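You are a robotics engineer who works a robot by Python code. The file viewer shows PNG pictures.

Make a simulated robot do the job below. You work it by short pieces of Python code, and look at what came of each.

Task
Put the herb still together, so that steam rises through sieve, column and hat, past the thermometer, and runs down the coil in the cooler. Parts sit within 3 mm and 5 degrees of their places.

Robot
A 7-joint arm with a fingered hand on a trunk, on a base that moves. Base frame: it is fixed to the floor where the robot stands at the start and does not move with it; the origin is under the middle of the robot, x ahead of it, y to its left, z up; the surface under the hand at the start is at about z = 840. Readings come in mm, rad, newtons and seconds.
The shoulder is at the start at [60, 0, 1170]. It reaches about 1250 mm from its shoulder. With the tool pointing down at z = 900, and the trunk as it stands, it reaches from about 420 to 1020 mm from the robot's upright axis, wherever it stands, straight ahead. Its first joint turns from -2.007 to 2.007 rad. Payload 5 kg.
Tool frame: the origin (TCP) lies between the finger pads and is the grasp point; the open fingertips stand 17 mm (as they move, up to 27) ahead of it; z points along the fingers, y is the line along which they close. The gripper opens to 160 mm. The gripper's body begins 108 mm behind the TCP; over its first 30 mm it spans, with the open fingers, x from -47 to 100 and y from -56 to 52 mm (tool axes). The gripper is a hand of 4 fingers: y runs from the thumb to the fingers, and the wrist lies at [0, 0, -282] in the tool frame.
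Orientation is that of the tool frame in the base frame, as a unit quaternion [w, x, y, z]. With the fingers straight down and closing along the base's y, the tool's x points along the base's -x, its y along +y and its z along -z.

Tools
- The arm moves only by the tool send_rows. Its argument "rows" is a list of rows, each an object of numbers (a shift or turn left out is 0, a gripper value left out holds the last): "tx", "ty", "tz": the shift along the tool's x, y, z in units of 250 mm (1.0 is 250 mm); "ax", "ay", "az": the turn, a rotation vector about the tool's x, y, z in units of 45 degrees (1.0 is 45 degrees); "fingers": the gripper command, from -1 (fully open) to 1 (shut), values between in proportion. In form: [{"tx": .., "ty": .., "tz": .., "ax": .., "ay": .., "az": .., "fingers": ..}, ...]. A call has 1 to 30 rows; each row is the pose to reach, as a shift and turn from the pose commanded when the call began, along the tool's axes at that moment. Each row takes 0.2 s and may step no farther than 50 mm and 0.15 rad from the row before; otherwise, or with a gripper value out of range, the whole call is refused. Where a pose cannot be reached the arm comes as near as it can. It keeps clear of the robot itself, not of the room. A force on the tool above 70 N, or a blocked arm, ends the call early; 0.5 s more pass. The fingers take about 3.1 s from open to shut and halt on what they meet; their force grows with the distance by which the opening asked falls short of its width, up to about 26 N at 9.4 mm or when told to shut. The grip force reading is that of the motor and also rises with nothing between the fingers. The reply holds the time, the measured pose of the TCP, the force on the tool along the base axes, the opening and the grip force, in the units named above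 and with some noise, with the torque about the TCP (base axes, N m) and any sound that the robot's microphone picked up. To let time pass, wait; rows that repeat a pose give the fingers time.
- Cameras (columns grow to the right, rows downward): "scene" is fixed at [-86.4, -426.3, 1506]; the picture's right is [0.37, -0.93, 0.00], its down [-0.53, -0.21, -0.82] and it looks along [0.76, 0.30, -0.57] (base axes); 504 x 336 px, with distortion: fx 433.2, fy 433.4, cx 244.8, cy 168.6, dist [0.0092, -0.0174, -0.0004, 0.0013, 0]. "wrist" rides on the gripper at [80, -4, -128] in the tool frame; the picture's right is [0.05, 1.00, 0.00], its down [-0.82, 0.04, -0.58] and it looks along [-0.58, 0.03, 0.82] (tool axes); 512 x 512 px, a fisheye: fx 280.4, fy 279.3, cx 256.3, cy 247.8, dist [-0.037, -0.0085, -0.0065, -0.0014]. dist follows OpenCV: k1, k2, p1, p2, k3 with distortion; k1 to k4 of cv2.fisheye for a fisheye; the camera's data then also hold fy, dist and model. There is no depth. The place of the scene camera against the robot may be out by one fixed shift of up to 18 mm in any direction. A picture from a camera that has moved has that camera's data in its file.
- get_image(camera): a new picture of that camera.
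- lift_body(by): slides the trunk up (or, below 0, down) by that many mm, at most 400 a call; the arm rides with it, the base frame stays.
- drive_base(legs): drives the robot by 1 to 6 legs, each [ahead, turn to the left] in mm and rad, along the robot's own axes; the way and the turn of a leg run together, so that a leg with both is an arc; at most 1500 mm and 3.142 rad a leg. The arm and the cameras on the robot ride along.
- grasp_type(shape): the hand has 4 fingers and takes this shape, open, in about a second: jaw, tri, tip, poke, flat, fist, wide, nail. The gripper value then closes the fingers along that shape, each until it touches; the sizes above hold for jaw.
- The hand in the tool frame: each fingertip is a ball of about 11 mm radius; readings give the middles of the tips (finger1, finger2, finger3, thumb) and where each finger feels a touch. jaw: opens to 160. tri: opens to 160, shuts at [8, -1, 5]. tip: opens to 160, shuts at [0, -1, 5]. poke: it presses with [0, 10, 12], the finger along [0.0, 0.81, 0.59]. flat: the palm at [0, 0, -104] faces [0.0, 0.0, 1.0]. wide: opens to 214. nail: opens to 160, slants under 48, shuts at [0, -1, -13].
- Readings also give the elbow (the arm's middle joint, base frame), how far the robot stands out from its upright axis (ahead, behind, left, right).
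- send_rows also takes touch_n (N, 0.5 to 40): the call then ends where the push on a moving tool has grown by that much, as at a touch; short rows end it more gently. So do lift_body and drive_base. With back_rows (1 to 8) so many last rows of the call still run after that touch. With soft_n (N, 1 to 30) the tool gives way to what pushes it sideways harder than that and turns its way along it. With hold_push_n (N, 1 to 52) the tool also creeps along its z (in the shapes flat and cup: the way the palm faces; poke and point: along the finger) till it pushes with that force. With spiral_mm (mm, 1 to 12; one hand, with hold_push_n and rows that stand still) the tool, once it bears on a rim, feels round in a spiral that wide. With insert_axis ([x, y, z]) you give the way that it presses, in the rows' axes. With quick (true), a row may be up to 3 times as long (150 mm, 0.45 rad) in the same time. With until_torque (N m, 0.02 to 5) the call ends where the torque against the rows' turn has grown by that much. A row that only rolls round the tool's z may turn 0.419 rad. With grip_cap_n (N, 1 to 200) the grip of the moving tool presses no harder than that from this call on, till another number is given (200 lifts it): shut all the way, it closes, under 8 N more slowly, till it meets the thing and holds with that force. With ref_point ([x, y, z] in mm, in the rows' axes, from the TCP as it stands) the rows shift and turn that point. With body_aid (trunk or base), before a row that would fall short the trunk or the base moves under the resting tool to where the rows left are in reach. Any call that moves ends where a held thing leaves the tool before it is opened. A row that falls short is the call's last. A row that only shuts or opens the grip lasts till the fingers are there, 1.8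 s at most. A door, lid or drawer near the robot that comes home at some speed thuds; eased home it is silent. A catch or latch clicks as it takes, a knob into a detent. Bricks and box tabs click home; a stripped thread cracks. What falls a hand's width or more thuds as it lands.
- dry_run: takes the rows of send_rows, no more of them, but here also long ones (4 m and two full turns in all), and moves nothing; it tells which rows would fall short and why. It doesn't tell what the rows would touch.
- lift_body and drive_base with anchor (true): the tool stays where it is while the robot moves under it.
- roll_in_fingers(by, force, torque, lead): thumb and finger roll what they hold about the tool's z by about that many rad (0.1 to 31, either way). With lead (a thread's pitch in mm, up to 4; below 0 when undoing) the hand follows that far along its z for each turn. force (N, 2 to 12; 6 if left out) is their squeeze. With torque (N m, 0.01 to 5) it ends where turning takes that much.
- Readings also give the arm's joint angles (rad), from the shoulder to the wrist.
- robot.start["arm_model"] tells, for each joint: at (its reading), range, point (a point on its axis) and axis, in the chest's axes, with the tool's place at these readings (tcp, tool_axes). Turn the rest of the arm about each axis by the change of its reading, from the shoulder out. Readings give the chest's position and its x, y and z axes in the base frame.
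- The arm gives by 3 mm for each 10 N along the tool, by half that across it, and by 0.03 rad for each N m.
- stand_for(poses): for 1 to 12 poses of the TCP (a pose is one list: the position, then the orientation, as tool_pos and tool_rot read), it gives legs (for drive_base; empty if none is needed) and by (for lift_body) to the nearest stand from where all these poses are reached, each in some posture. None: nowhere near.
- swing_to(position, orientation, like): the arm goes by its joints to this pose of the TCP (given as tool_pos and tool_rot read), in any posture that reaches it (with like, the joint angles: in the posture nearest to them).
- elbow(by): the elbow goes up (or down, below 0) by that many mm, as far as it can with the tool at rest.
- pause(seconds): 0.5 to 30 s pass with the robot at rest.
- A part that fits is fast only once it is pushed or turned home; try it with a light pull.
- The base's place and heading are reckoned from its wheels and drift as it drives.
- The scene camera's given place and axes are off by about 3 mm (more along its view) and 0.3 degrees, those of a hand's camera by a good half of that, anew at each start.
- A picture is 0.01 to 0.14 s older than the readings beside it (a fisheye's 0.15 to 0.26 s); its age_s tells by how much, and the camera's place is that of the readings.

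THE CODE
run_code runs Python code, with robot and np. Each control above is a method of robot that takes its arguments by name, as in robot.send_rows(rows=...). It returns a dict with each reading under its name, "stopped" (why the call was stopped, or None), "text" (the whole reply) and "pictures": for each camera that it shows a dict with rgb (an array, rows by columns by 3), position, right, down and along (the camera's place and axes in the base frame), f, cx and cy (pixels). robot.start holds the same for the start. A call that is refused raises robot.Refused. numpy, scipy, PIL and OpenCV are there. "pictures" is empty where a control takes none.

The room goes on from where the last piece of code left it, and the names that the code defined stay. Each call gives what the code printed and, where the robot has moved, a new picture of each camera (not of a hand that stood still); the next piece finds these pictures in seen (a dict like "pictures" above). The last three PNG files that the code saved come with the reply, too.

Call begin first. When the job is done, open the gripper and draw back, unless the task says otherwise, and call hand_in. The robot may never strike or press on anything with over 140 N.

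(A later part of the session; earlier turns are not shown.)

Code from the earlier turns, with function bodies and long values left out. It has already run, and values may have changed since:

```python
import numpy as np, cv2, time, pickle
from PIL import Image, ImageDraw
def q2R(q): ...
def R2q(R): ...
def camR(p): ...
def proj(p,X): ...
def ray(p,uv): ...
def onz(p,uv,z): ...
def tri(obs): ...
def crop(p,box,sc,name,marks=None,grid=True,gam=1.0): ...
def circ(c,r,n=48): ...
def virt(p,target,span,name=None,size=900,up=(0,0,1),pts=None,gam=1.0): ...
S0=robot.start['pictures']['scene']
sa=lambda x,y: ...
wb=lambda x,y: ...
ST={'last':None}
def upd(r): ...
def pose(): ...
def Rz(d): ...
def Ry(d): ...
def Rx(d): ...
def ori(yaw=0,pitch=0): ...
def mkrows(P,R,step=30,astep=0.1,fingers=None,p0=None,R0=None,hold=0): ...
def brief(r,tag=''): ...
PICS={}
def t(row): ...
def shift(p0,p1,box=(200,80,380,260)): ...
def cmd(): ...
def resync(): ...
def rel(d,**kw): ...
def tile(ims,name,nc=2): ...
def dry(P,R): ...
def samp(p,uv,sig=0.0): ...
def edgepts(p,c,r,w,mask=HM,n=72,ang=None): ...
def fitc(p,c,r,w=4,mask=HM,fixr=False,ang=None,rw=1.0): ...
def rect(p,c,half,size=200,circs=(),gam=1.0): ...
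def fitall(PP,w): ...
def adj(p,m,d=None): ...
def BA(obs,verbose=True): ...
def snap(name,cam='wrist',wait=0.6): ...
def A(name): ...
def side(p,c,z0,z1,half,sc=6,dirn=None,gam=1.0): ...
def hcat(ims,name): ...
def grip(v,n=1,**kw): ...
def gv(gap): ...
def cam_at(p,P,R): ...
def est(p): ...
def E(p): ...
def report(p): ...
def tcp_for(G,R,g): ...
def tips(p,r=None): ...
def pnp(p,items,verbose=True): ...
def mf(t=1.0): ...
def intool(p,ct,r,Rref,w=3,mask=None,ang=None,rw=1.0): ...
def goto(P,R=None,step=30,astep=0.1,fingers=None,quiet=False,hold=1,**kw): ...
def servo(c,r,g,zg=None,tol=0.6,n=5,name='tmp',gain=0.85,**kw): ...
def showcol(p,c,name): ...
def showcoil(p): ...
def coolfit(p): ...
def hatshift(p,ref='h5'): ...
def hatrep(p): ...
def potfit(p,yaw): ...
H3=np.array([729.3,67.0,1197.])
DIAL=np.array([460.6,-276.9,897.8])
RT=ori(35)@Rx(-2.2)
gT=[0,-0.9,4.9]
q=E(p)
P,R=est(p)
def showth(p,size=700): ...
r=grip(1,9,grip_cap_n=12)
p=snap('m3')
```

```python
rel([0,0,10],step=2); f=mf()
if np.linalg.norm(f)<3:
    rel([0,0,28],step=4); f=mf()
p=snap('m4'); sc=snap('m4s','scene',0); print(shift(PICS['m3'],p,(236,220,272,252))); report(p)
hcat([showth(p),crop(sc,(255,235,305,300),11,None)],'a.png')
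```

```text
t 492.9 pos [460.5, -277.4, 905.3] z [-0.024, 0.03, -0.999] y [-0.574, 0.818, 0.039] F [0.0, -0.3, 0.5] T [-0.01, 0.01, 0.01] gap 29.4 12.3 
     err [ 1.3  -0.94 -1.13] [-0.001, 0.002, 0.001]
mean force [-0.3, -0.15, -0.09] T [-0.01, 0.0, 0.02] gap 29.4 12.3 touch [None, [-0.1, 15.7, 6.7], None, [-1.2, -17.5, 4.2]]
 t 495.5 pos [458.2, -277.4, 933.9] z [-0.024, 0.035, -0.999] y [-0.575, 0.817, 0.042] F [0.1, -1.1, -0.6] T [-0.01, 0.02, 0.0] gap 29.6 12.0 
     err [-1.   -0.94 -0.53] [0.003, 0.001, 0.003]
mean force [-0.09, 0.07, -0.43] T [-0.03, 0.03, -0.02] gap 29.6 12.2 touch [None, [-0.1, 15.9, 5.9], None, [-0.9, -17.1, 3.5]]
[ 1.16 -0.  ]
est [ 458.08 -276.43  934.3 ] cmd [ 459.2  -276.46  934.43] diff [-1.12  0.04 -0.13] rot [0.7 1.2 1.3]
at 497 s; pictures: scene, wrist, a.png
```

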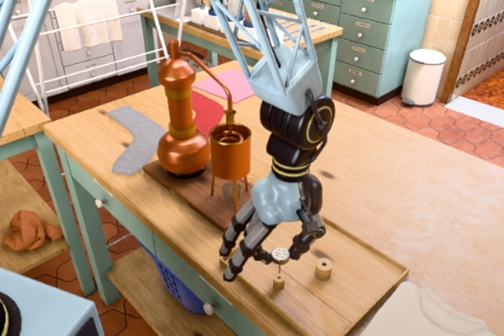

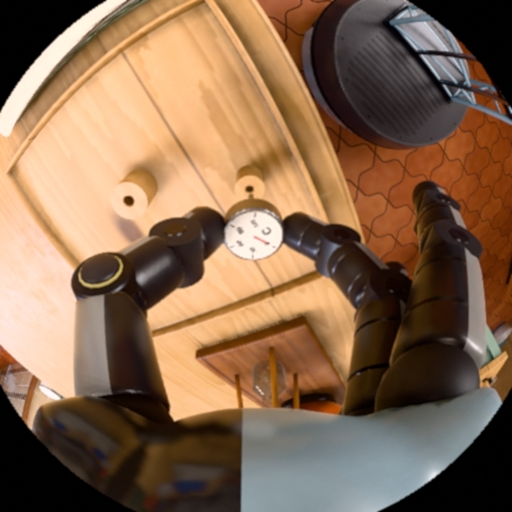

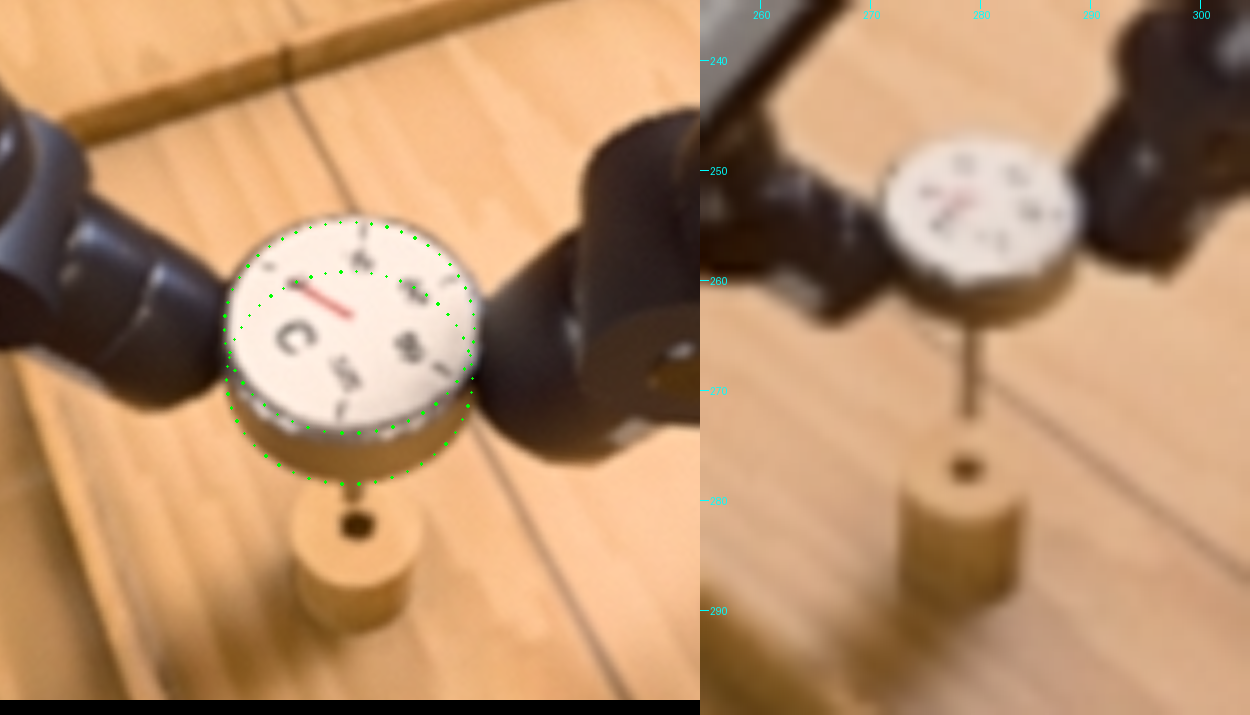

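```python
q=cam_at(p,np.zeros(3),RT); G=RT@gT
vp=virt(q,G,90,size=700)
t0=onz(vp,(353,493),G[2]-45); print('tip rel. to pinch',t0-G)
print('holder hole',onz(vp,(357.5,526),871.5-est(p)[0][2])+[est(p)[0][0],est(p)[0][1],est(p)[0][2]])
sT=RT.T@(G+np.array([(t0-G)[0]*0.7,(t0-G)[1]*0.7,-45]))
rel([0,0,370],step=30,quiet=True)
goto(tcp_for([H3[0],H3[1],1255],RT,sT),RT,step=25)
goto(tcp_for([H3[0],H3[1],1212],RT,sT),RT,step=8,touch_n=2.5)
p=snap('m5'); report(p); print(shift(PICS['m4'],p,(236,220,272,252)))
def threp(p):
    q=E(p); P,R=est(p); f=fitc(q,H3,12.0,w=2.5,mask=None,ang=(105,325),rw=0.4); print('hat top',f,'tip',P+R@sT); return f,P+R@sT
f,t=threp(p)
hcat([virt(E(p),H3,60,size=700)['im'],rect(E(p),H3,18,700,[(f[0],f[1]),(f[0],3.7)],gam=0.7)],'a.png')
```

```text
tip rel. to pinch [  0.76  -0.09 -45.  ]
holder hole [ 459.62 -277.83  871.5 ]
 t 504.5 pos [728.2, 67.1, 1306.2] z [-0.025, 0.032, -0.999] y [-0.575, 0.817, 0.04] F [-0.6, -0.3, -0.2] T [0.03, -0.01, 0.01] gap 28.8 12.1 
     err [-0.16 -0.54  1.27] [0.001, 0.003, 0.003]
 t 506.5 pos [728.5, 66.1, 1261.6] z [-0.025, 0.034, -0.999] y [-0.575, 0.817, 0.042] F [1.0, 0.2, -0.8] T [0.01, -0.01, 0.0] gap 28.8 12.2 
     err [ 0.14 -1.54 -0.33] [0.003, 0.003, 0.003]
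est [ 728.54   66.96 1262.85] cmd [ 728.36   67.64 1261.93] diff [ 0.18 -0.68  0.92] rot [-1.3  1.   3.5]
[-0.34 -0.06]
hat top (array([ 729.51,   66.11, 1197.  ]), np.float64(12.03), np.float64(0.6566972169040663), np.float64(1.0)) tip [ 729.43   66.26 1212.92]
at 507 s; pictures: scene, wrist, a.png
```

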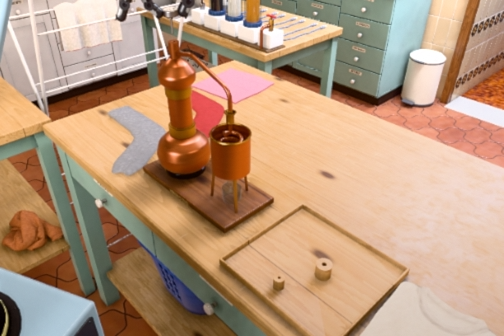

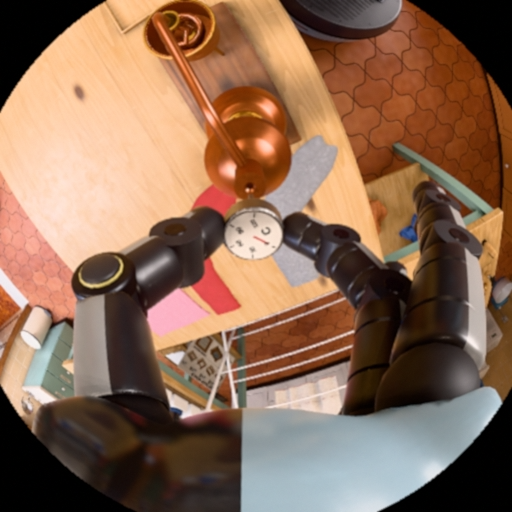

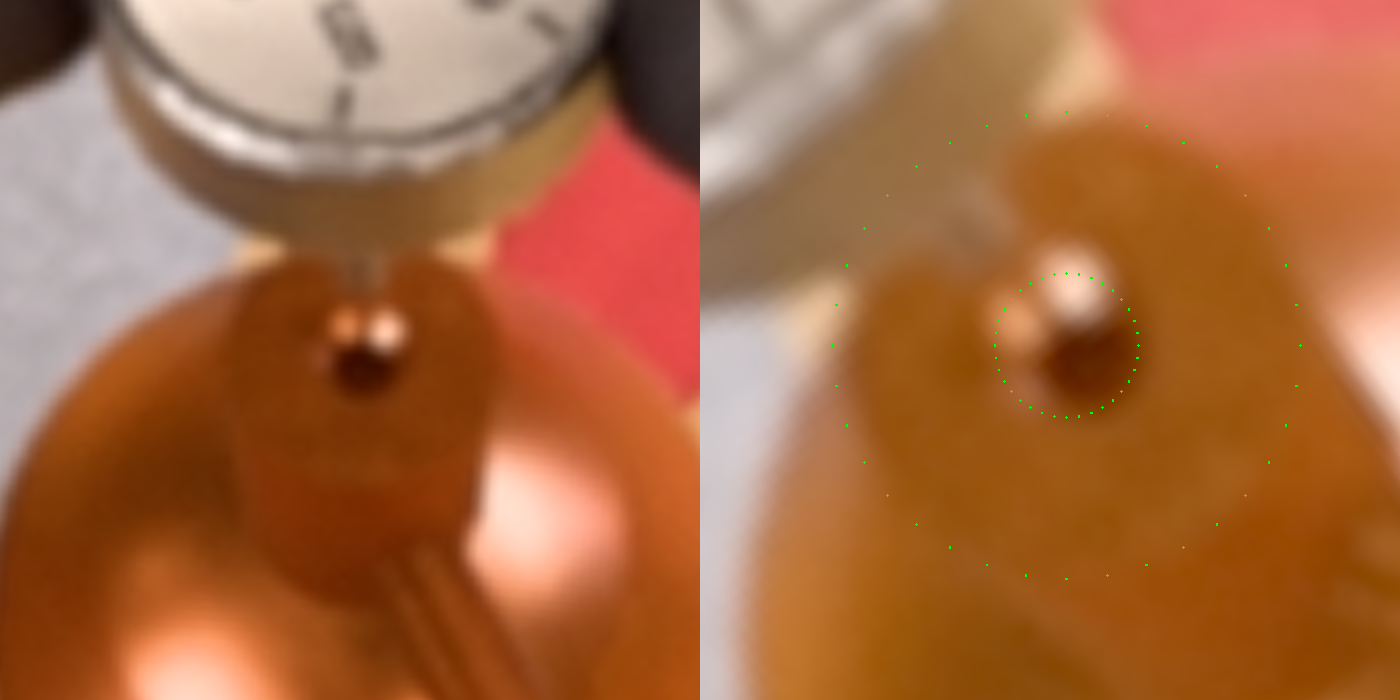

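```python
rel([0,0,-12.5],step=2.5,touch_n=2.5)
p=snap('m6'); report(p); f,t=threp(p)
hcat([virt(E(p),H3,60,size=700,gam=0.8)['im'],rect(E(p),H3,18,700,[(f[0],f[1]),(f[0],3.7)],gam=0.7)],'a.png')
```

```text
t 508.9 pos [728.8, 67.4, 1250.4] z [-0.025, 0.034, -0.999] y [-0.575, 0.817, 0.042] F [0.3, -0.9, -0.4] T [0.02, 0.02, -0.02] gap 28.8 11.9 
     err [ 0.44 -0.24  0.97] [0.003, 0.003, 0.003]
est [ 729.45   67.76 1250.38] cmd [ 728.36   67.64 1249.43] diff [1.09 0.12 0.95] rot [-0.4 -0.7  3.2]
hat top (array([ 729.92,   66.92, 1197.  ]), np.float64(11.95), np.float64(0.7627757718676835), np.float64(1.0)) tip [ 730.42   67.1  1200.45]
at 509 s; pictures: scene, wrist, a.png
```

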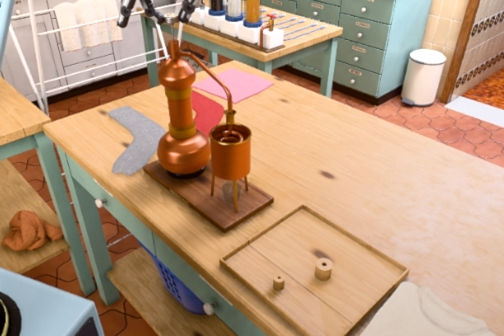

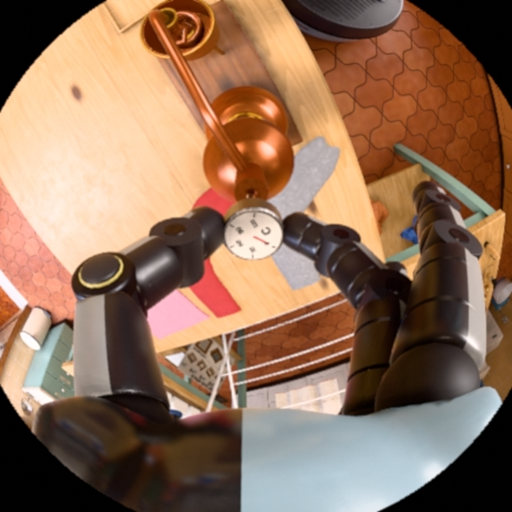

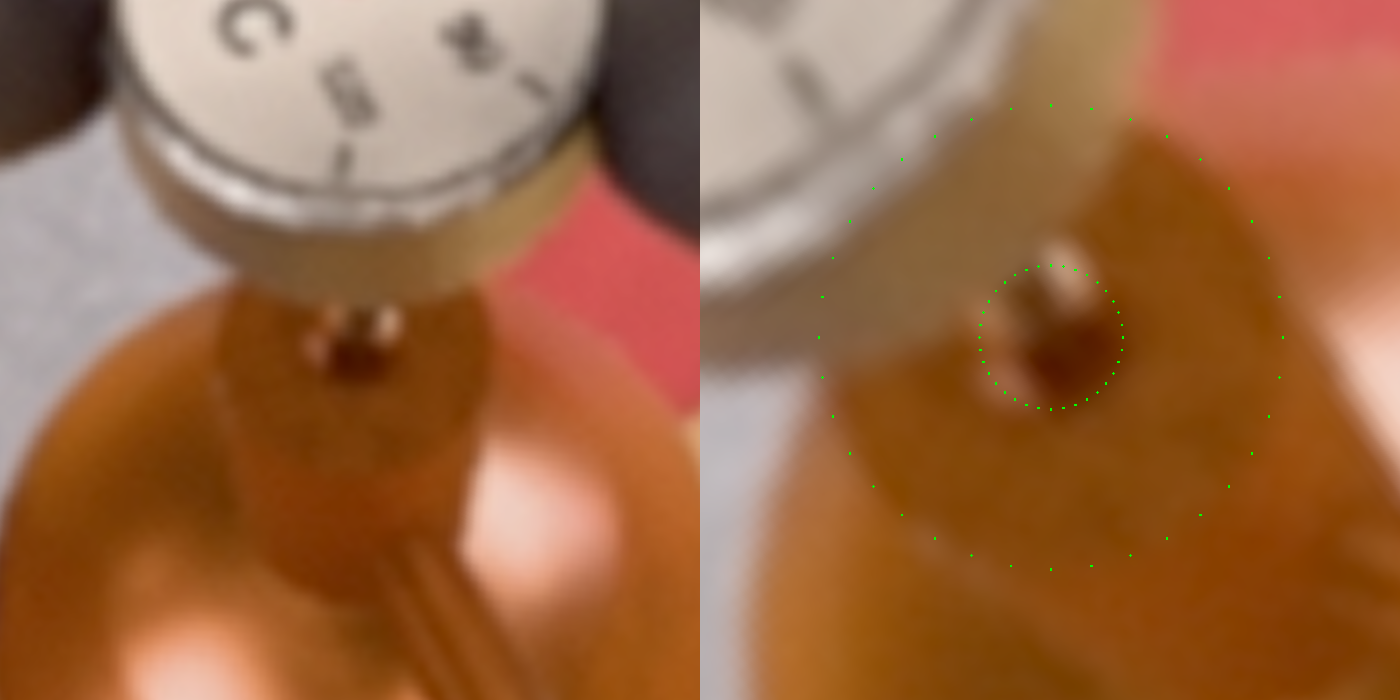

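```python
r=rel([-0.2,-0.1,-18],step=1.5,touch_n=2.5); mf()
p=snap('m7'); report(p); P,R=est(p); print('tip',P+R@sT, shift(PICS['m6'],p,(236,220,272,252)))
sc=snap('m7s','scene',0)
hcat([showth(p),crop(sc,(145,0,205,70),10,None)],'a.png')
```

```text
t 512.5 pos [728.9, 66.1, 1231.8] z [-0.025, 0.034, -0.999] y [-0.575, 0.817, 0.042] F [-0.4, 1.0, -0.2] T [0.0, 0.03, -0.01] gap 28.8 12.3 
     err [ 0.74 -1.44  0.37] [0.003, 0.003, 0.003]
mean force [-0.1, -0.06, -0.29] T [-0.01, -0.02, 0.01] gap 28.8 12.2 touch [None, [0.7, 15.9, 5.9], None, [-0.6, -17.6, 4.6]]
est [ 728.61   66.23 1231.95] cmd [ 728.16   67.54 1231.43] diff [ 0.45 -1.32  0.52] rot [-1.   1.4  1.8]
tip [ 729.48   65.53 1182.02] [-0.02 -0.02]
at 514 s; pictures: scene, wrist, a.png
```

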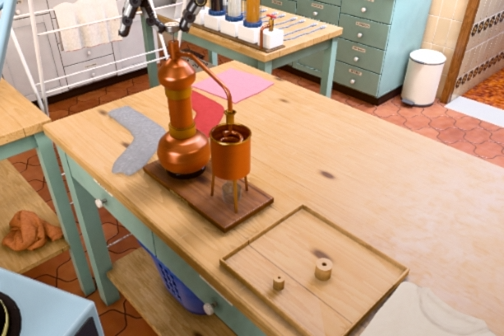

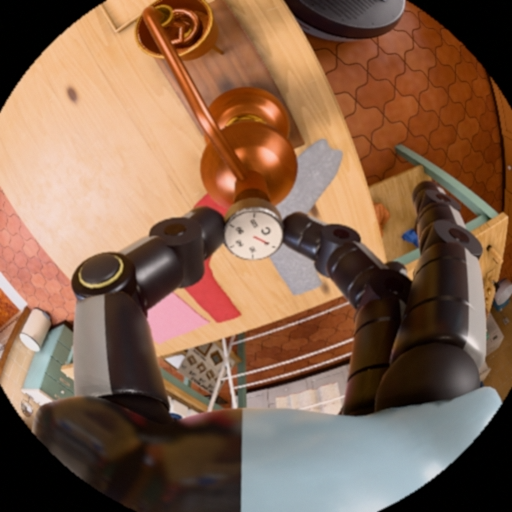

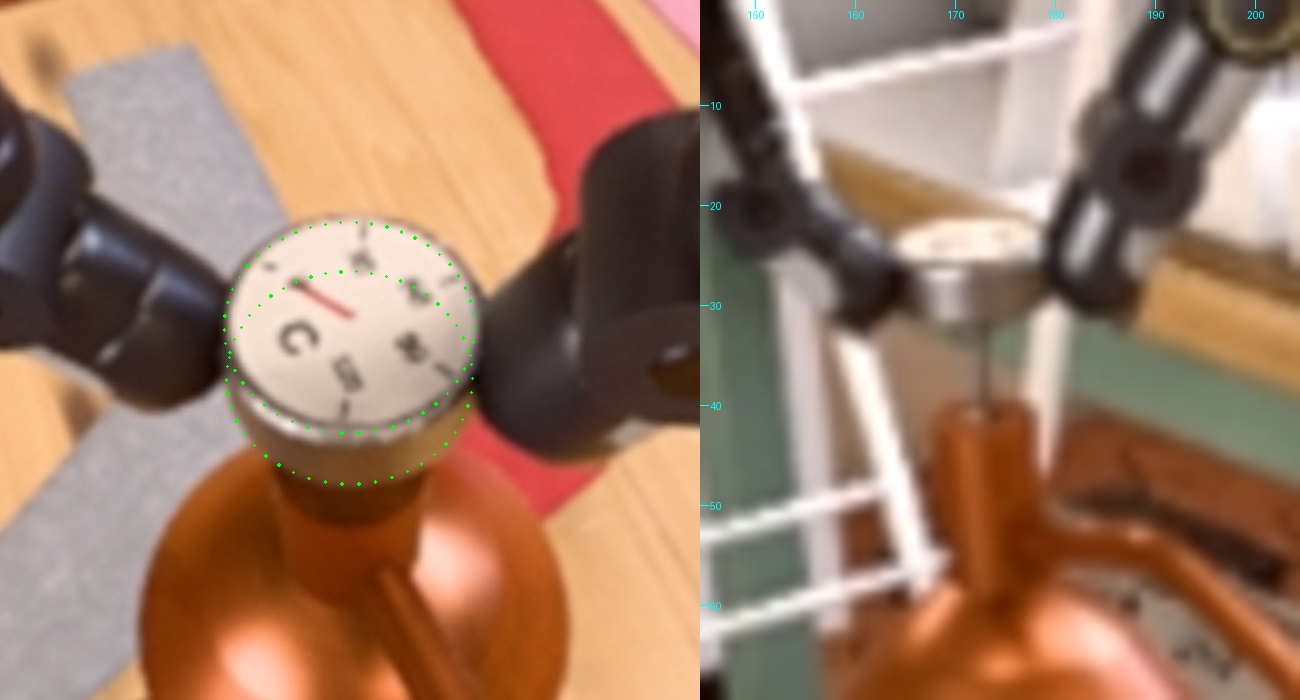

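```python
r=rel([0,0.2,-28],step=1.3,touch_n=2.5); mf()
p=snap('m8'); report(p); P,R=est(p); print('tip',P+R@sT,'case bottom',(P+R@gT)[2]-5.8, shift(PICS['m6'],p,(236,220,272,252)))
sc=snap('m8s','scene',0)
hcat([showth(p),crop(sc,(145,0,205,70),10,None)],'a.png')
```

```text
t 518.0 pos [727.9, 66.5, 1214.2] z [-0.023, 0.033, -0.999] y [-0.575, 0.817, 0.04] F [-0.7, 0.3, 1.6] T [0.02, 0.01, -0.04] gap 29.1 11.9 STOP:stopped in row 17: the force on the tool changed by as much as was asked; the commanded pose now lies on the row's line, as far along as the tool got
     err [-0.26 -1.17 -0.01] [0.001, 0.001, 0.003]
mean force [0.18, -0.17, 1.32] T [0.04, -0.03, -0.02] gap 29.1 12.2 touch [None, [-1.0, 16.5, 5.6], None, [-1.5, -18.1, 4.2]]
est [ 728.27   67.34 1214.27] cmd [ 728.16   67.67 1214.21] diff [ 0.1  -0.33  0.06] rot [-0.2 -0.4  2. ]
tip [ 729.23   66.68 1164.34] case bottom 1203.5423478524 [0.04 0.01]
at 520 s; pictures: scene, wrist, a.png
```

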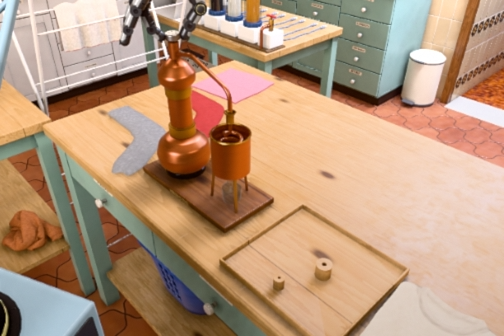

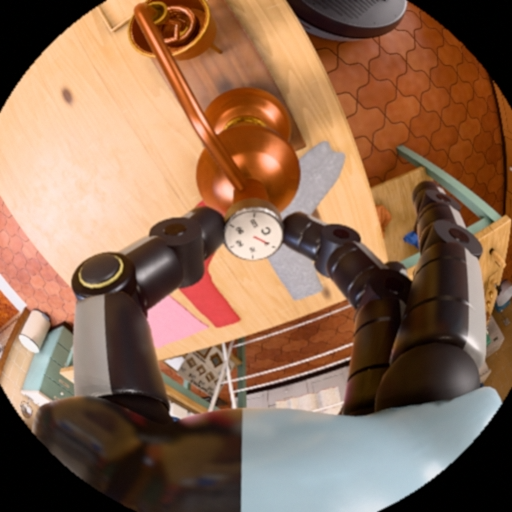

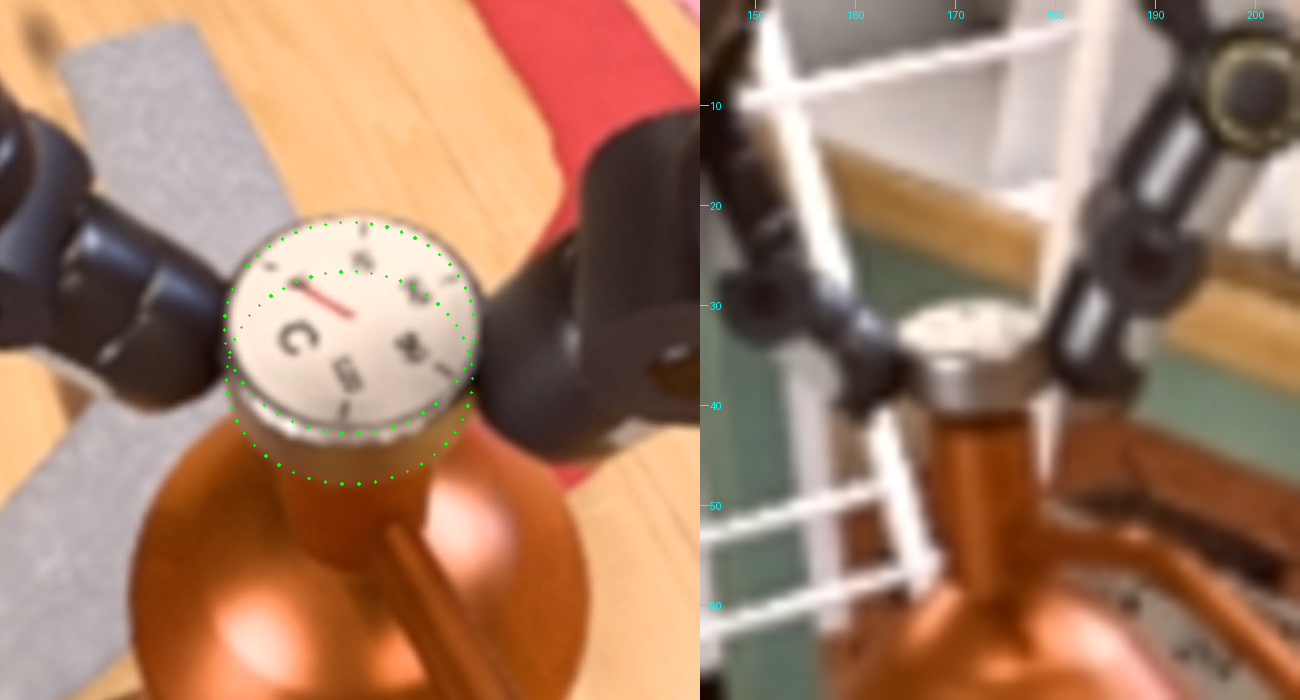

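```python
hcat([side(A('c4'),DIAL,860,910,24,14,gam=0.6),side(A('c5'),DIAL,860,910,24,14,gam=0.6)],'a.png')
for i in range(3):
    r=rel([0,0,-0.7],step=1); f=mf(1.5)
    if f[2]>3.5: break
p=snap('m9'); P,R=est(p); print('tip',P+R@sT, shift(PICS['m6'],p,(236,220,272,252)))
```

```text
t 520.1 pos [727.8, 66.5, 1214.1] z [-0.023, 0.033, -0.999] y [-0.575, 0.817, 0.04] F [0.3, -0.3, 3.2] T [0.02, -0.05, 0.04] gap 29.1 12.2 
     err [-0.36 -1.17  0.59] [0.001, 0.001, 0.003]
mean force [-0.22, -0.29, 2.71] T [0.03, 0.02, 0.02] gap 29.1 11.9 touch [None, [0.1, 16.3, 5.9], None, [-1.0, -18.5, 4.5]]
 t 522.1 pos [727.4, 65.9, 1212.5] z [-0.023, 0.033, -0.999] y [-0.575, 0.817, 0.04] F [-0.6, 1.2, 6.2] T [0.02, 0.0, 0.0] gap 29.0 11.5 
     err [-0.76 -1.77 -0.31] [0.001, 0.001, 0.003]
mean force [-0.68, 0.57, 4.72] T [-0.04, -0.02, 0.02] gap 29.0 11.9 touch [None, [-0.1, 15.9, 6.2], None, [-2.0, -16.7, 3.6]]
tip [ 728.47   65.92 1163.01] [0.25 0.33]
at 524 s; pictures: scene, wrist, a.png
```

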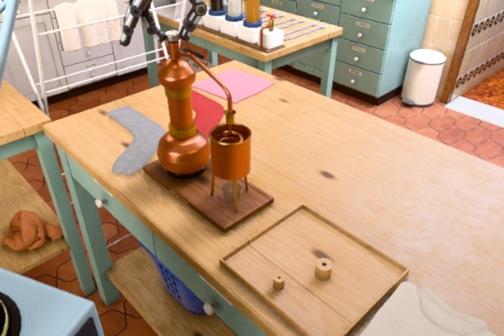

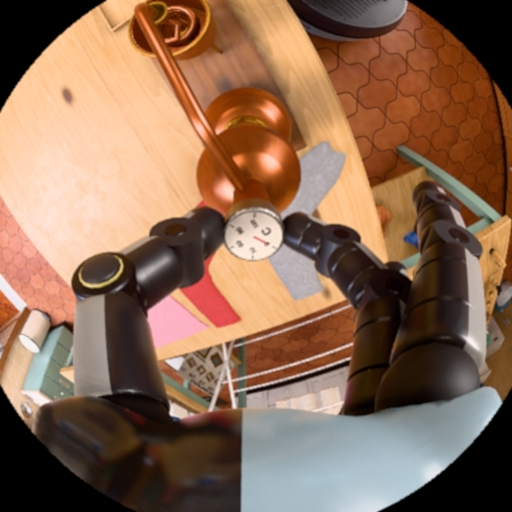

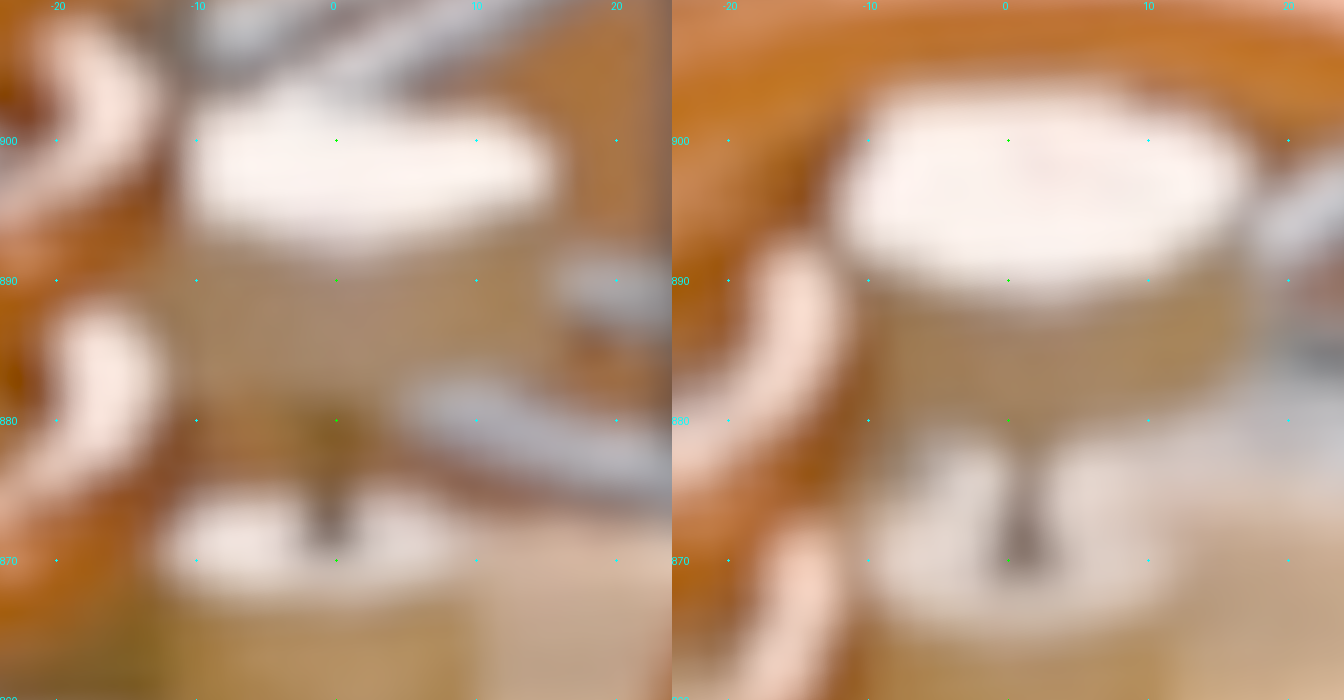

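```python
rel([0,0,1.3],step=1); mf()
r=grip(gv(40),3); brief(r); r=grip(gv(64),2); brief(r)
p=snap('m10'); print(shift(PICS['m9'],p,(236,220,272,252)))
rel([0,0,60],step=8,touch_n=4)
goto([729,67,1300],ori(5),quiet=True)
goto([600,56,1300],ori(5),quiet=True)
upd(robot.grasp_type(shape='jaw'))
dry([615,57,1145],ori(5,35))
goto([590,55,1260],ori(5,35),step=15,quiet=True)
goto([615,57,1145],ori(5,35),step=12,touch_n=4)
p=snap('v1'); q=E(p); print(q['position'])
hcat([side(q,H3,1165,1230,28,12,gam=0.8),side(q,H3,940,1240,75,3,gam=0.9)],'a.png')
```

```text
t 525.0 pos [728.8, 67.3, 1213.6] z [-0.025, 0.034, -0.999] y [-0.575, 0.817, 0.042] F [0.4, -1.2, 2.2] T [0.01, 0.03, -0.01] gap 29.0 12.3 
     err [ 0.64 -0.37 -0.51] [0.003, 0.003, 0.003]
mean force [-0.17, -0.43, 1.09] T [-0.02, 0.0, -0.01] gap 29.0 11.8 touch [None, [-0.3, 16.3, 6.3], None, [-0.7, -17.8, 3.9]]
 t 527.7 pos [728.9, 67.4, 1213.2] z [-0.025, 0.034, -0.999] y [-0.575, 0.817, 0.042] F [-0.8, 1.0, -0.1] T [-0.02, -0.05, 0.0] gap 40.5 0.1 
 t 528.9 pos [728.9, 67.4, 1213.2] z [-0.025, 0.034, -0.999] y [-0.575, 0.817, 0.042] F [0.0, -0.5, 0.1] T [-0.01, -0.01, -0.01] gap 62.5 0.1 
[ 0.29 -0.45]
 t 532.3 pos [727.8, 67.8, 1273.9] z [-0.025, 0.034, -0.999] y [-0.575, 0.817, 0.042] F [-0.8, -0.2, 0.7] T [0.0, 0.02, 0.0] gap 62.5 0.0 
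     err [-0.36  0.13 -0.21] [0.003, 0.003, 0.003]
every row is in reach
fingertips at the last pose, as now bent (base frame): [[586.0, 145.0, 1122.0], [611.0, 143.0, 1138.0], [634.0, 150.0, 1156.0], [625.0, -34.0, 1140.0]]
 t 543.5 pos [613.8, 56.8, 1145.0] z [0.569, 0.05, -0.821] y [-0.088, 0.996, -0.0] F [-0.4, 0.2, -0.3] T [0.01, 0.0, -0.01] gap 160.2 0.1 
     err [-1.2 -0.2  0. ] [-0.001, 0.003, 0.001]
[ 475.33   40.96 1203.79]
at 544 s; pictures: scene, wrist, a.png
```

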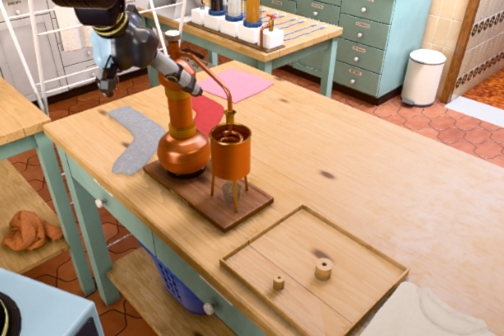

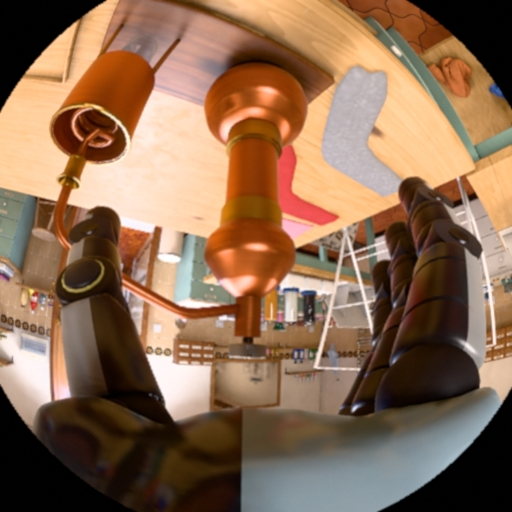

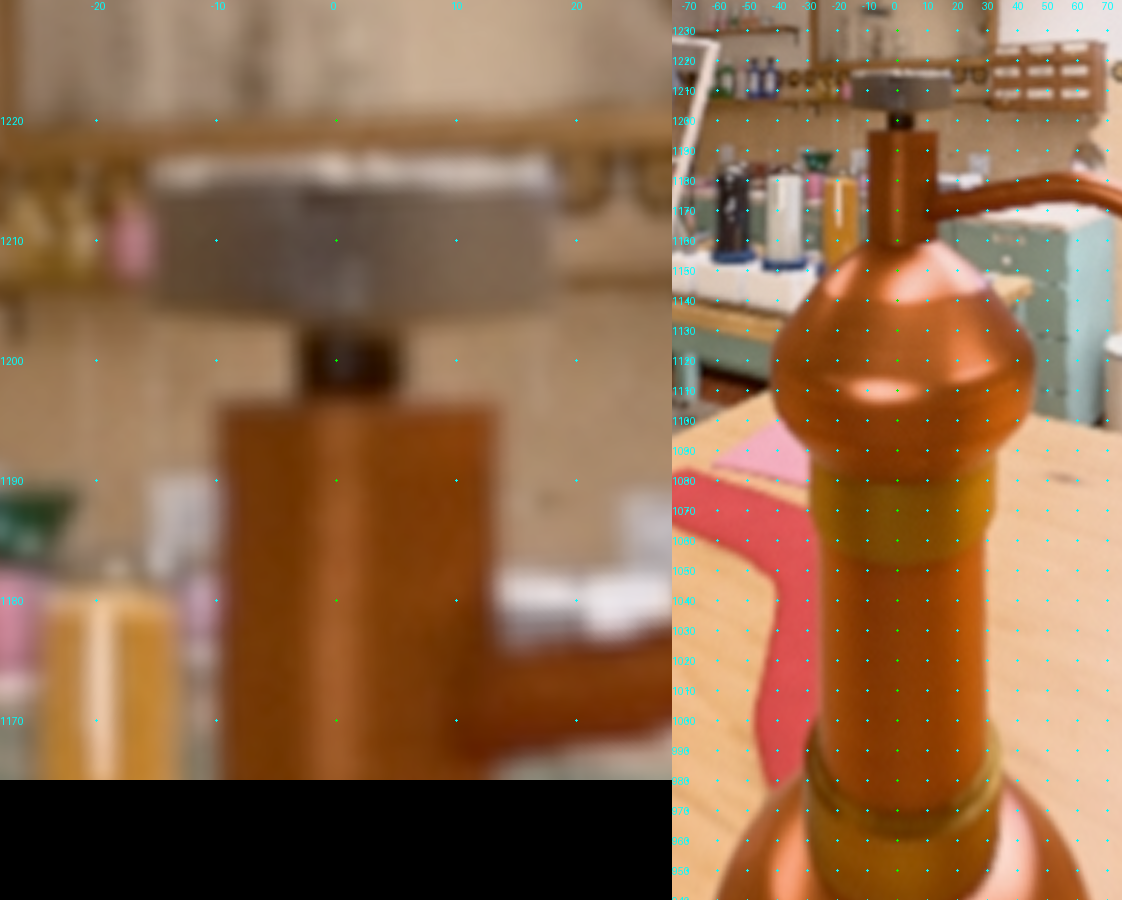

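```python
goto([540,55,1145],ori(5,35),step=15,quiet=True)
dry([535,50,1030],ori(-25,35))
goto([535,50,1030],ori(-25,35),step=12,touch_n=4)
p=snap('v2'); q=E(p); print(q['position'],ST['last']['elbow'])
dv=np.array([np.cos(np.radians(-115)),np.sin(np.radians(-115))])
side(q,[730.6,66.5],840,1230,(-80,240),4,dirn=dv).save('a.png')
dry([520,20,915],ori(-35,40))
```

```text
every row is in reach
fingertips at the last pose, as now bent (base frame): [[554.0, 141.0, 1007.0], [577.0, 130.0, 1023.0], [598.0, 119.0, 1041.0], [497.0, -36.0, 1026.0]]
 t 553.6 pos [534.0, 50.0, 1028.5] z [0.52, -0.239, -0.82] y [0.418, 0.909, 0.0] F [-0.6, -0.4, -0.2] T [0.04, -0.01, 0.04] gap 160.2 0.0 
     err [-1.   0.  -1.5] [0.001, 0.001, 0.005]
[ 406.4   106.05 1087.65] [172.0, 20.2, 1658.6]
would fall short: row 1 (row 1: joint 4 at its end (1 is at the shoulder); short by 110.0 mm and 0.175 rad; the last pose is in reach with the trunk moved by 100.0 mm; with body_aid the robot looks for a place from which the rows are in reach)
fingertips at the last pose, as now bent (base frame): [[556.0, 105.0, 890.0], [576.0, 91.0, 909.0], [593.0, 78.0, 929.0], [468.0, -58.0, 911.0]]
at 554 s; pictures: scene, wrist, a.png
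```

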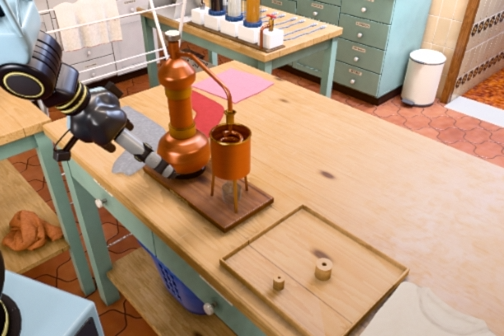

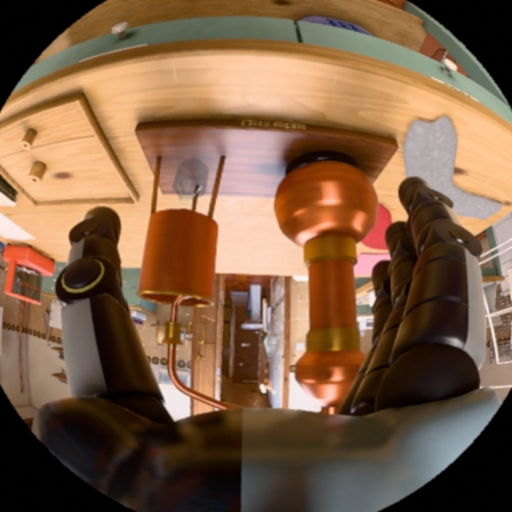

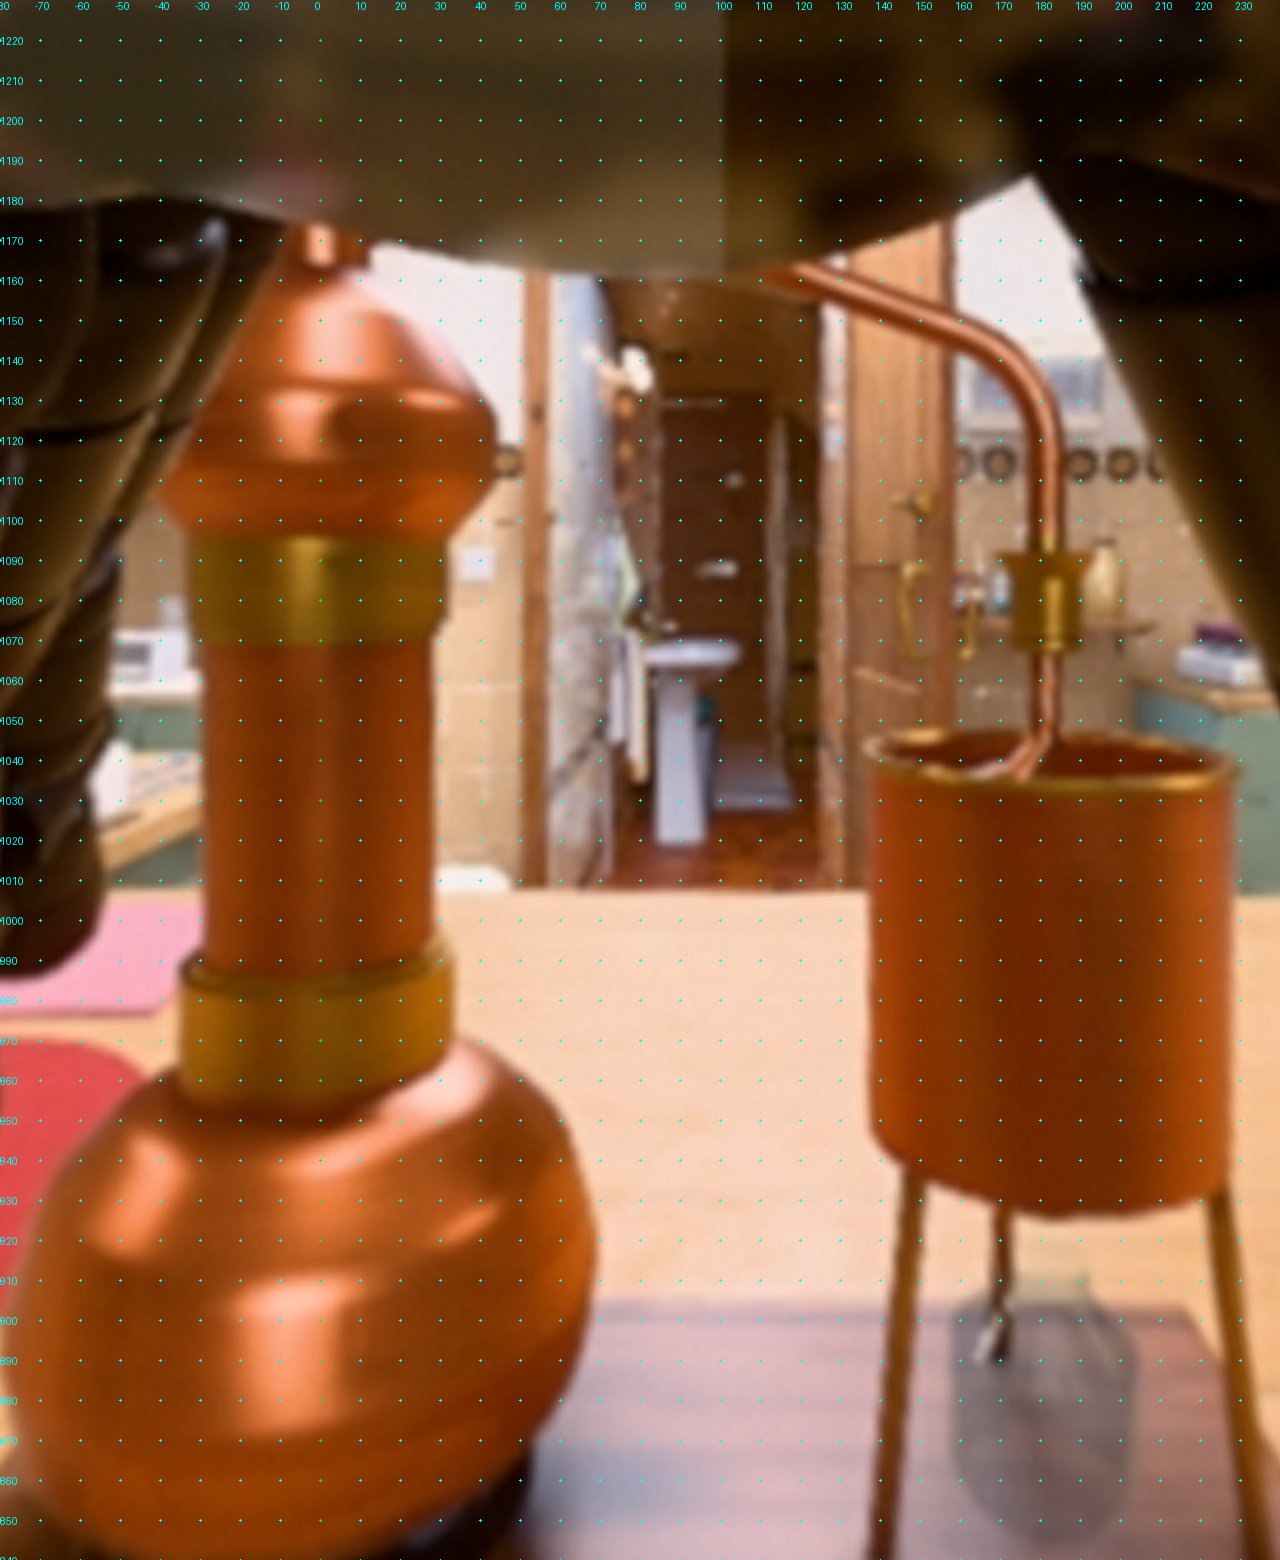

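```python
goto([520,20,1150],ori(-25,20),step=15,quiet=True)
goto([520,-340,1220],ori(0),step=25)
upd(robot.pause(seconds=3))
sc=snap('end','scene',0)
a=Image.fromarray(S0['rgb']).resize((1008,672),Image.BICUBIC); b=Image.fromarray(sc['rgb']).resize((1008,672),Image.BICUBIC)
tile([a,b],'a.png',1)
for n,bx in [('board',(225,185,275,228)),('tray',(220,245,245,280)),('socks',(108,105,160,170)),('pink',(225,70,272,100)),('pot',(158,140,205,176))]:
    print(n,shift(S0,sc,bx))
crop(sc,(130,20,290,235),5,'b.png',grid=False);
```

```text
t 560.2 pos [517.7, -340.8, 1216.4] z [0.0, 0.002, -1.0] y [0.0, 1.0, 0.002] F [1.2, -0.2, -0.2] T [0.02, 0.03, -0.01] gap 160.2 0.1 
     err [-2.3 -0.8 -3.6] [0.002, -0.0, 0.0]
board [0.04 0.02]
tray [0.04 0.01]
socks [-0.02 -0.  ]
pink [ 2.18 -0.02]
pot [0.23 0.13]
at 563 s; pictures: scene, wrist, a.png, b.png
```

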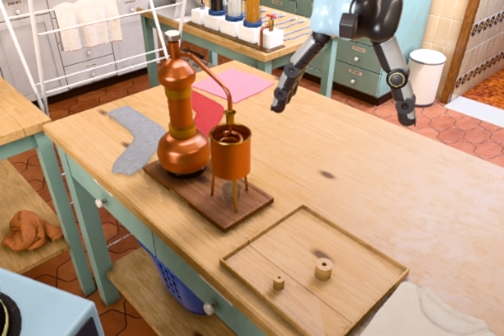

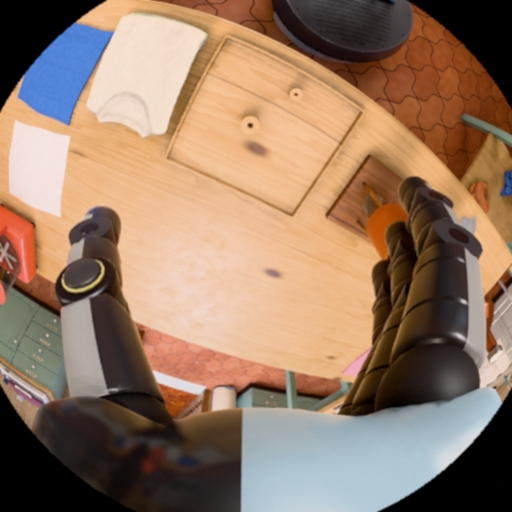

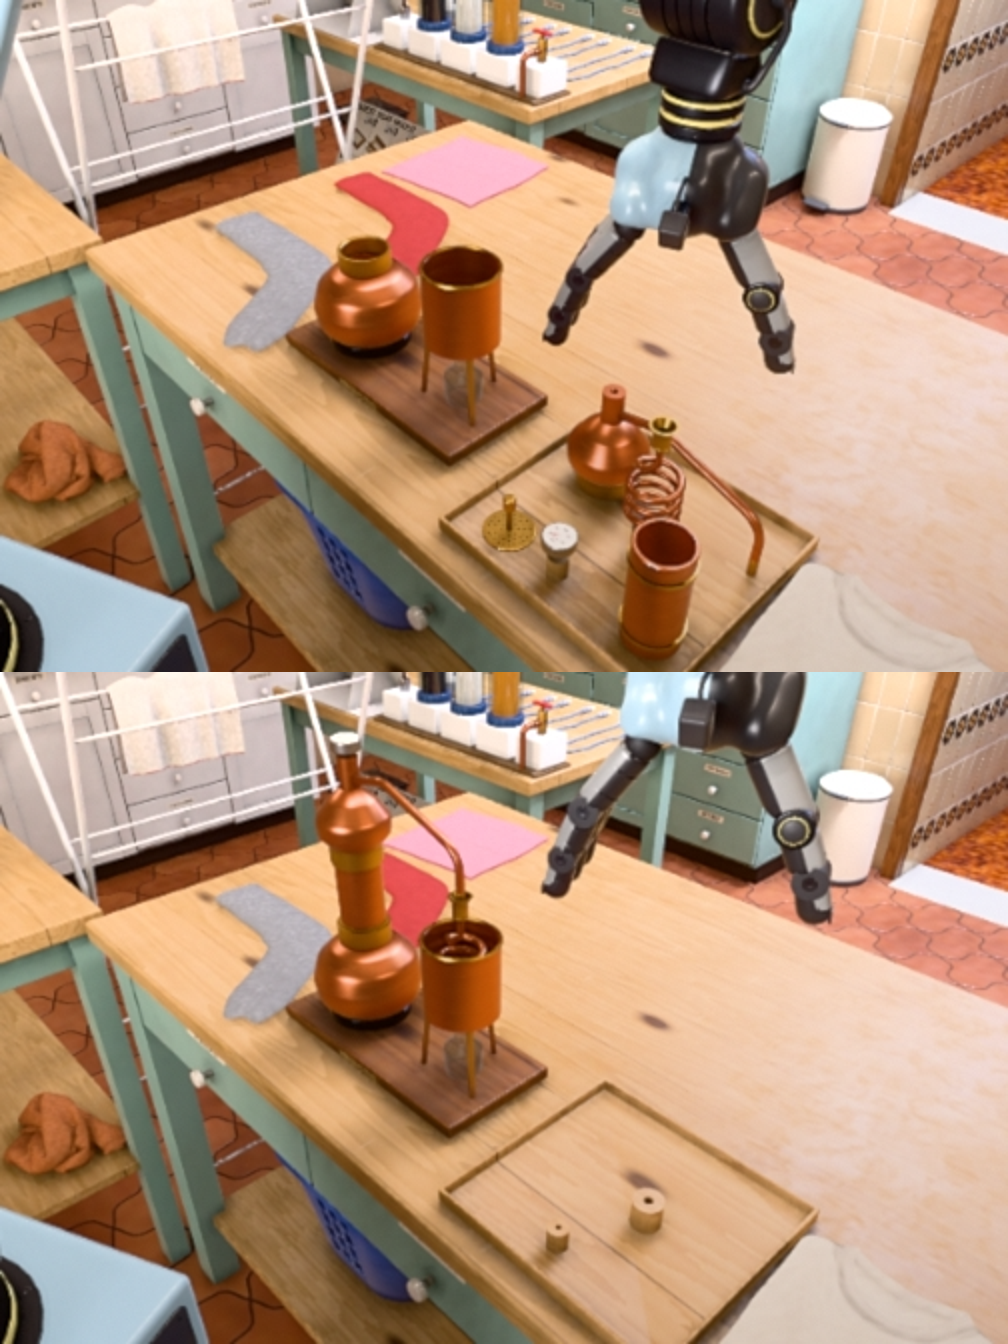

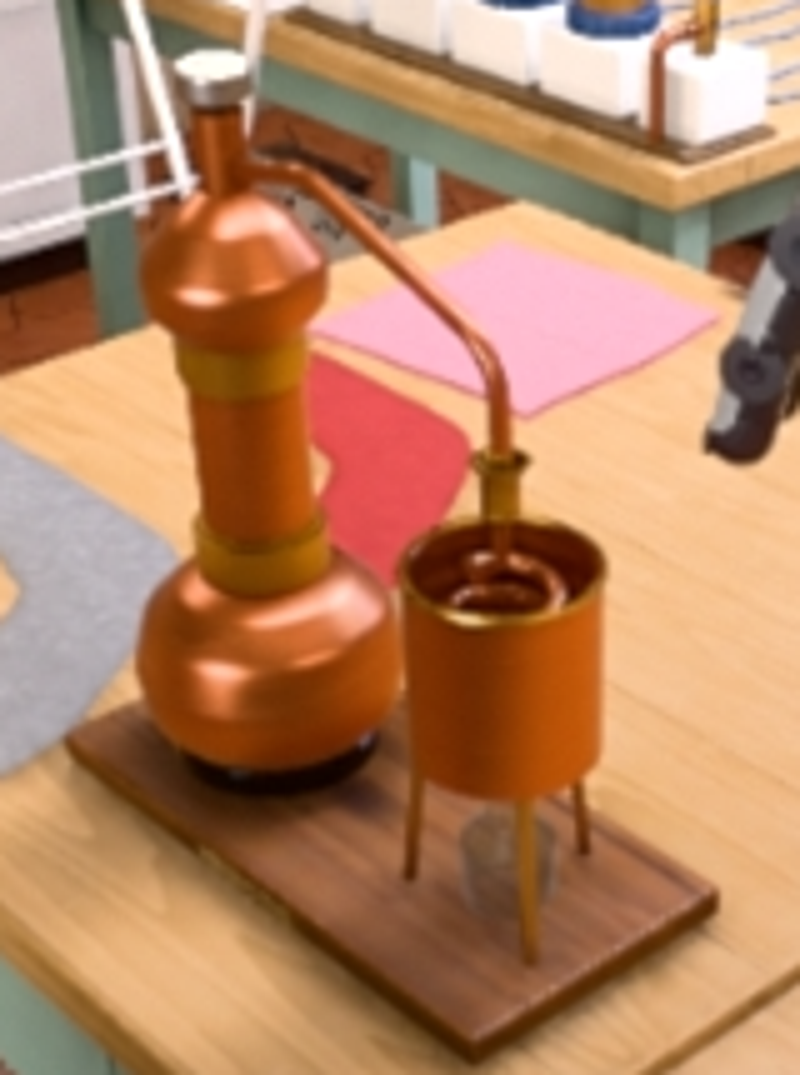

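Request:
hand_in()

```text
Handed in.
```

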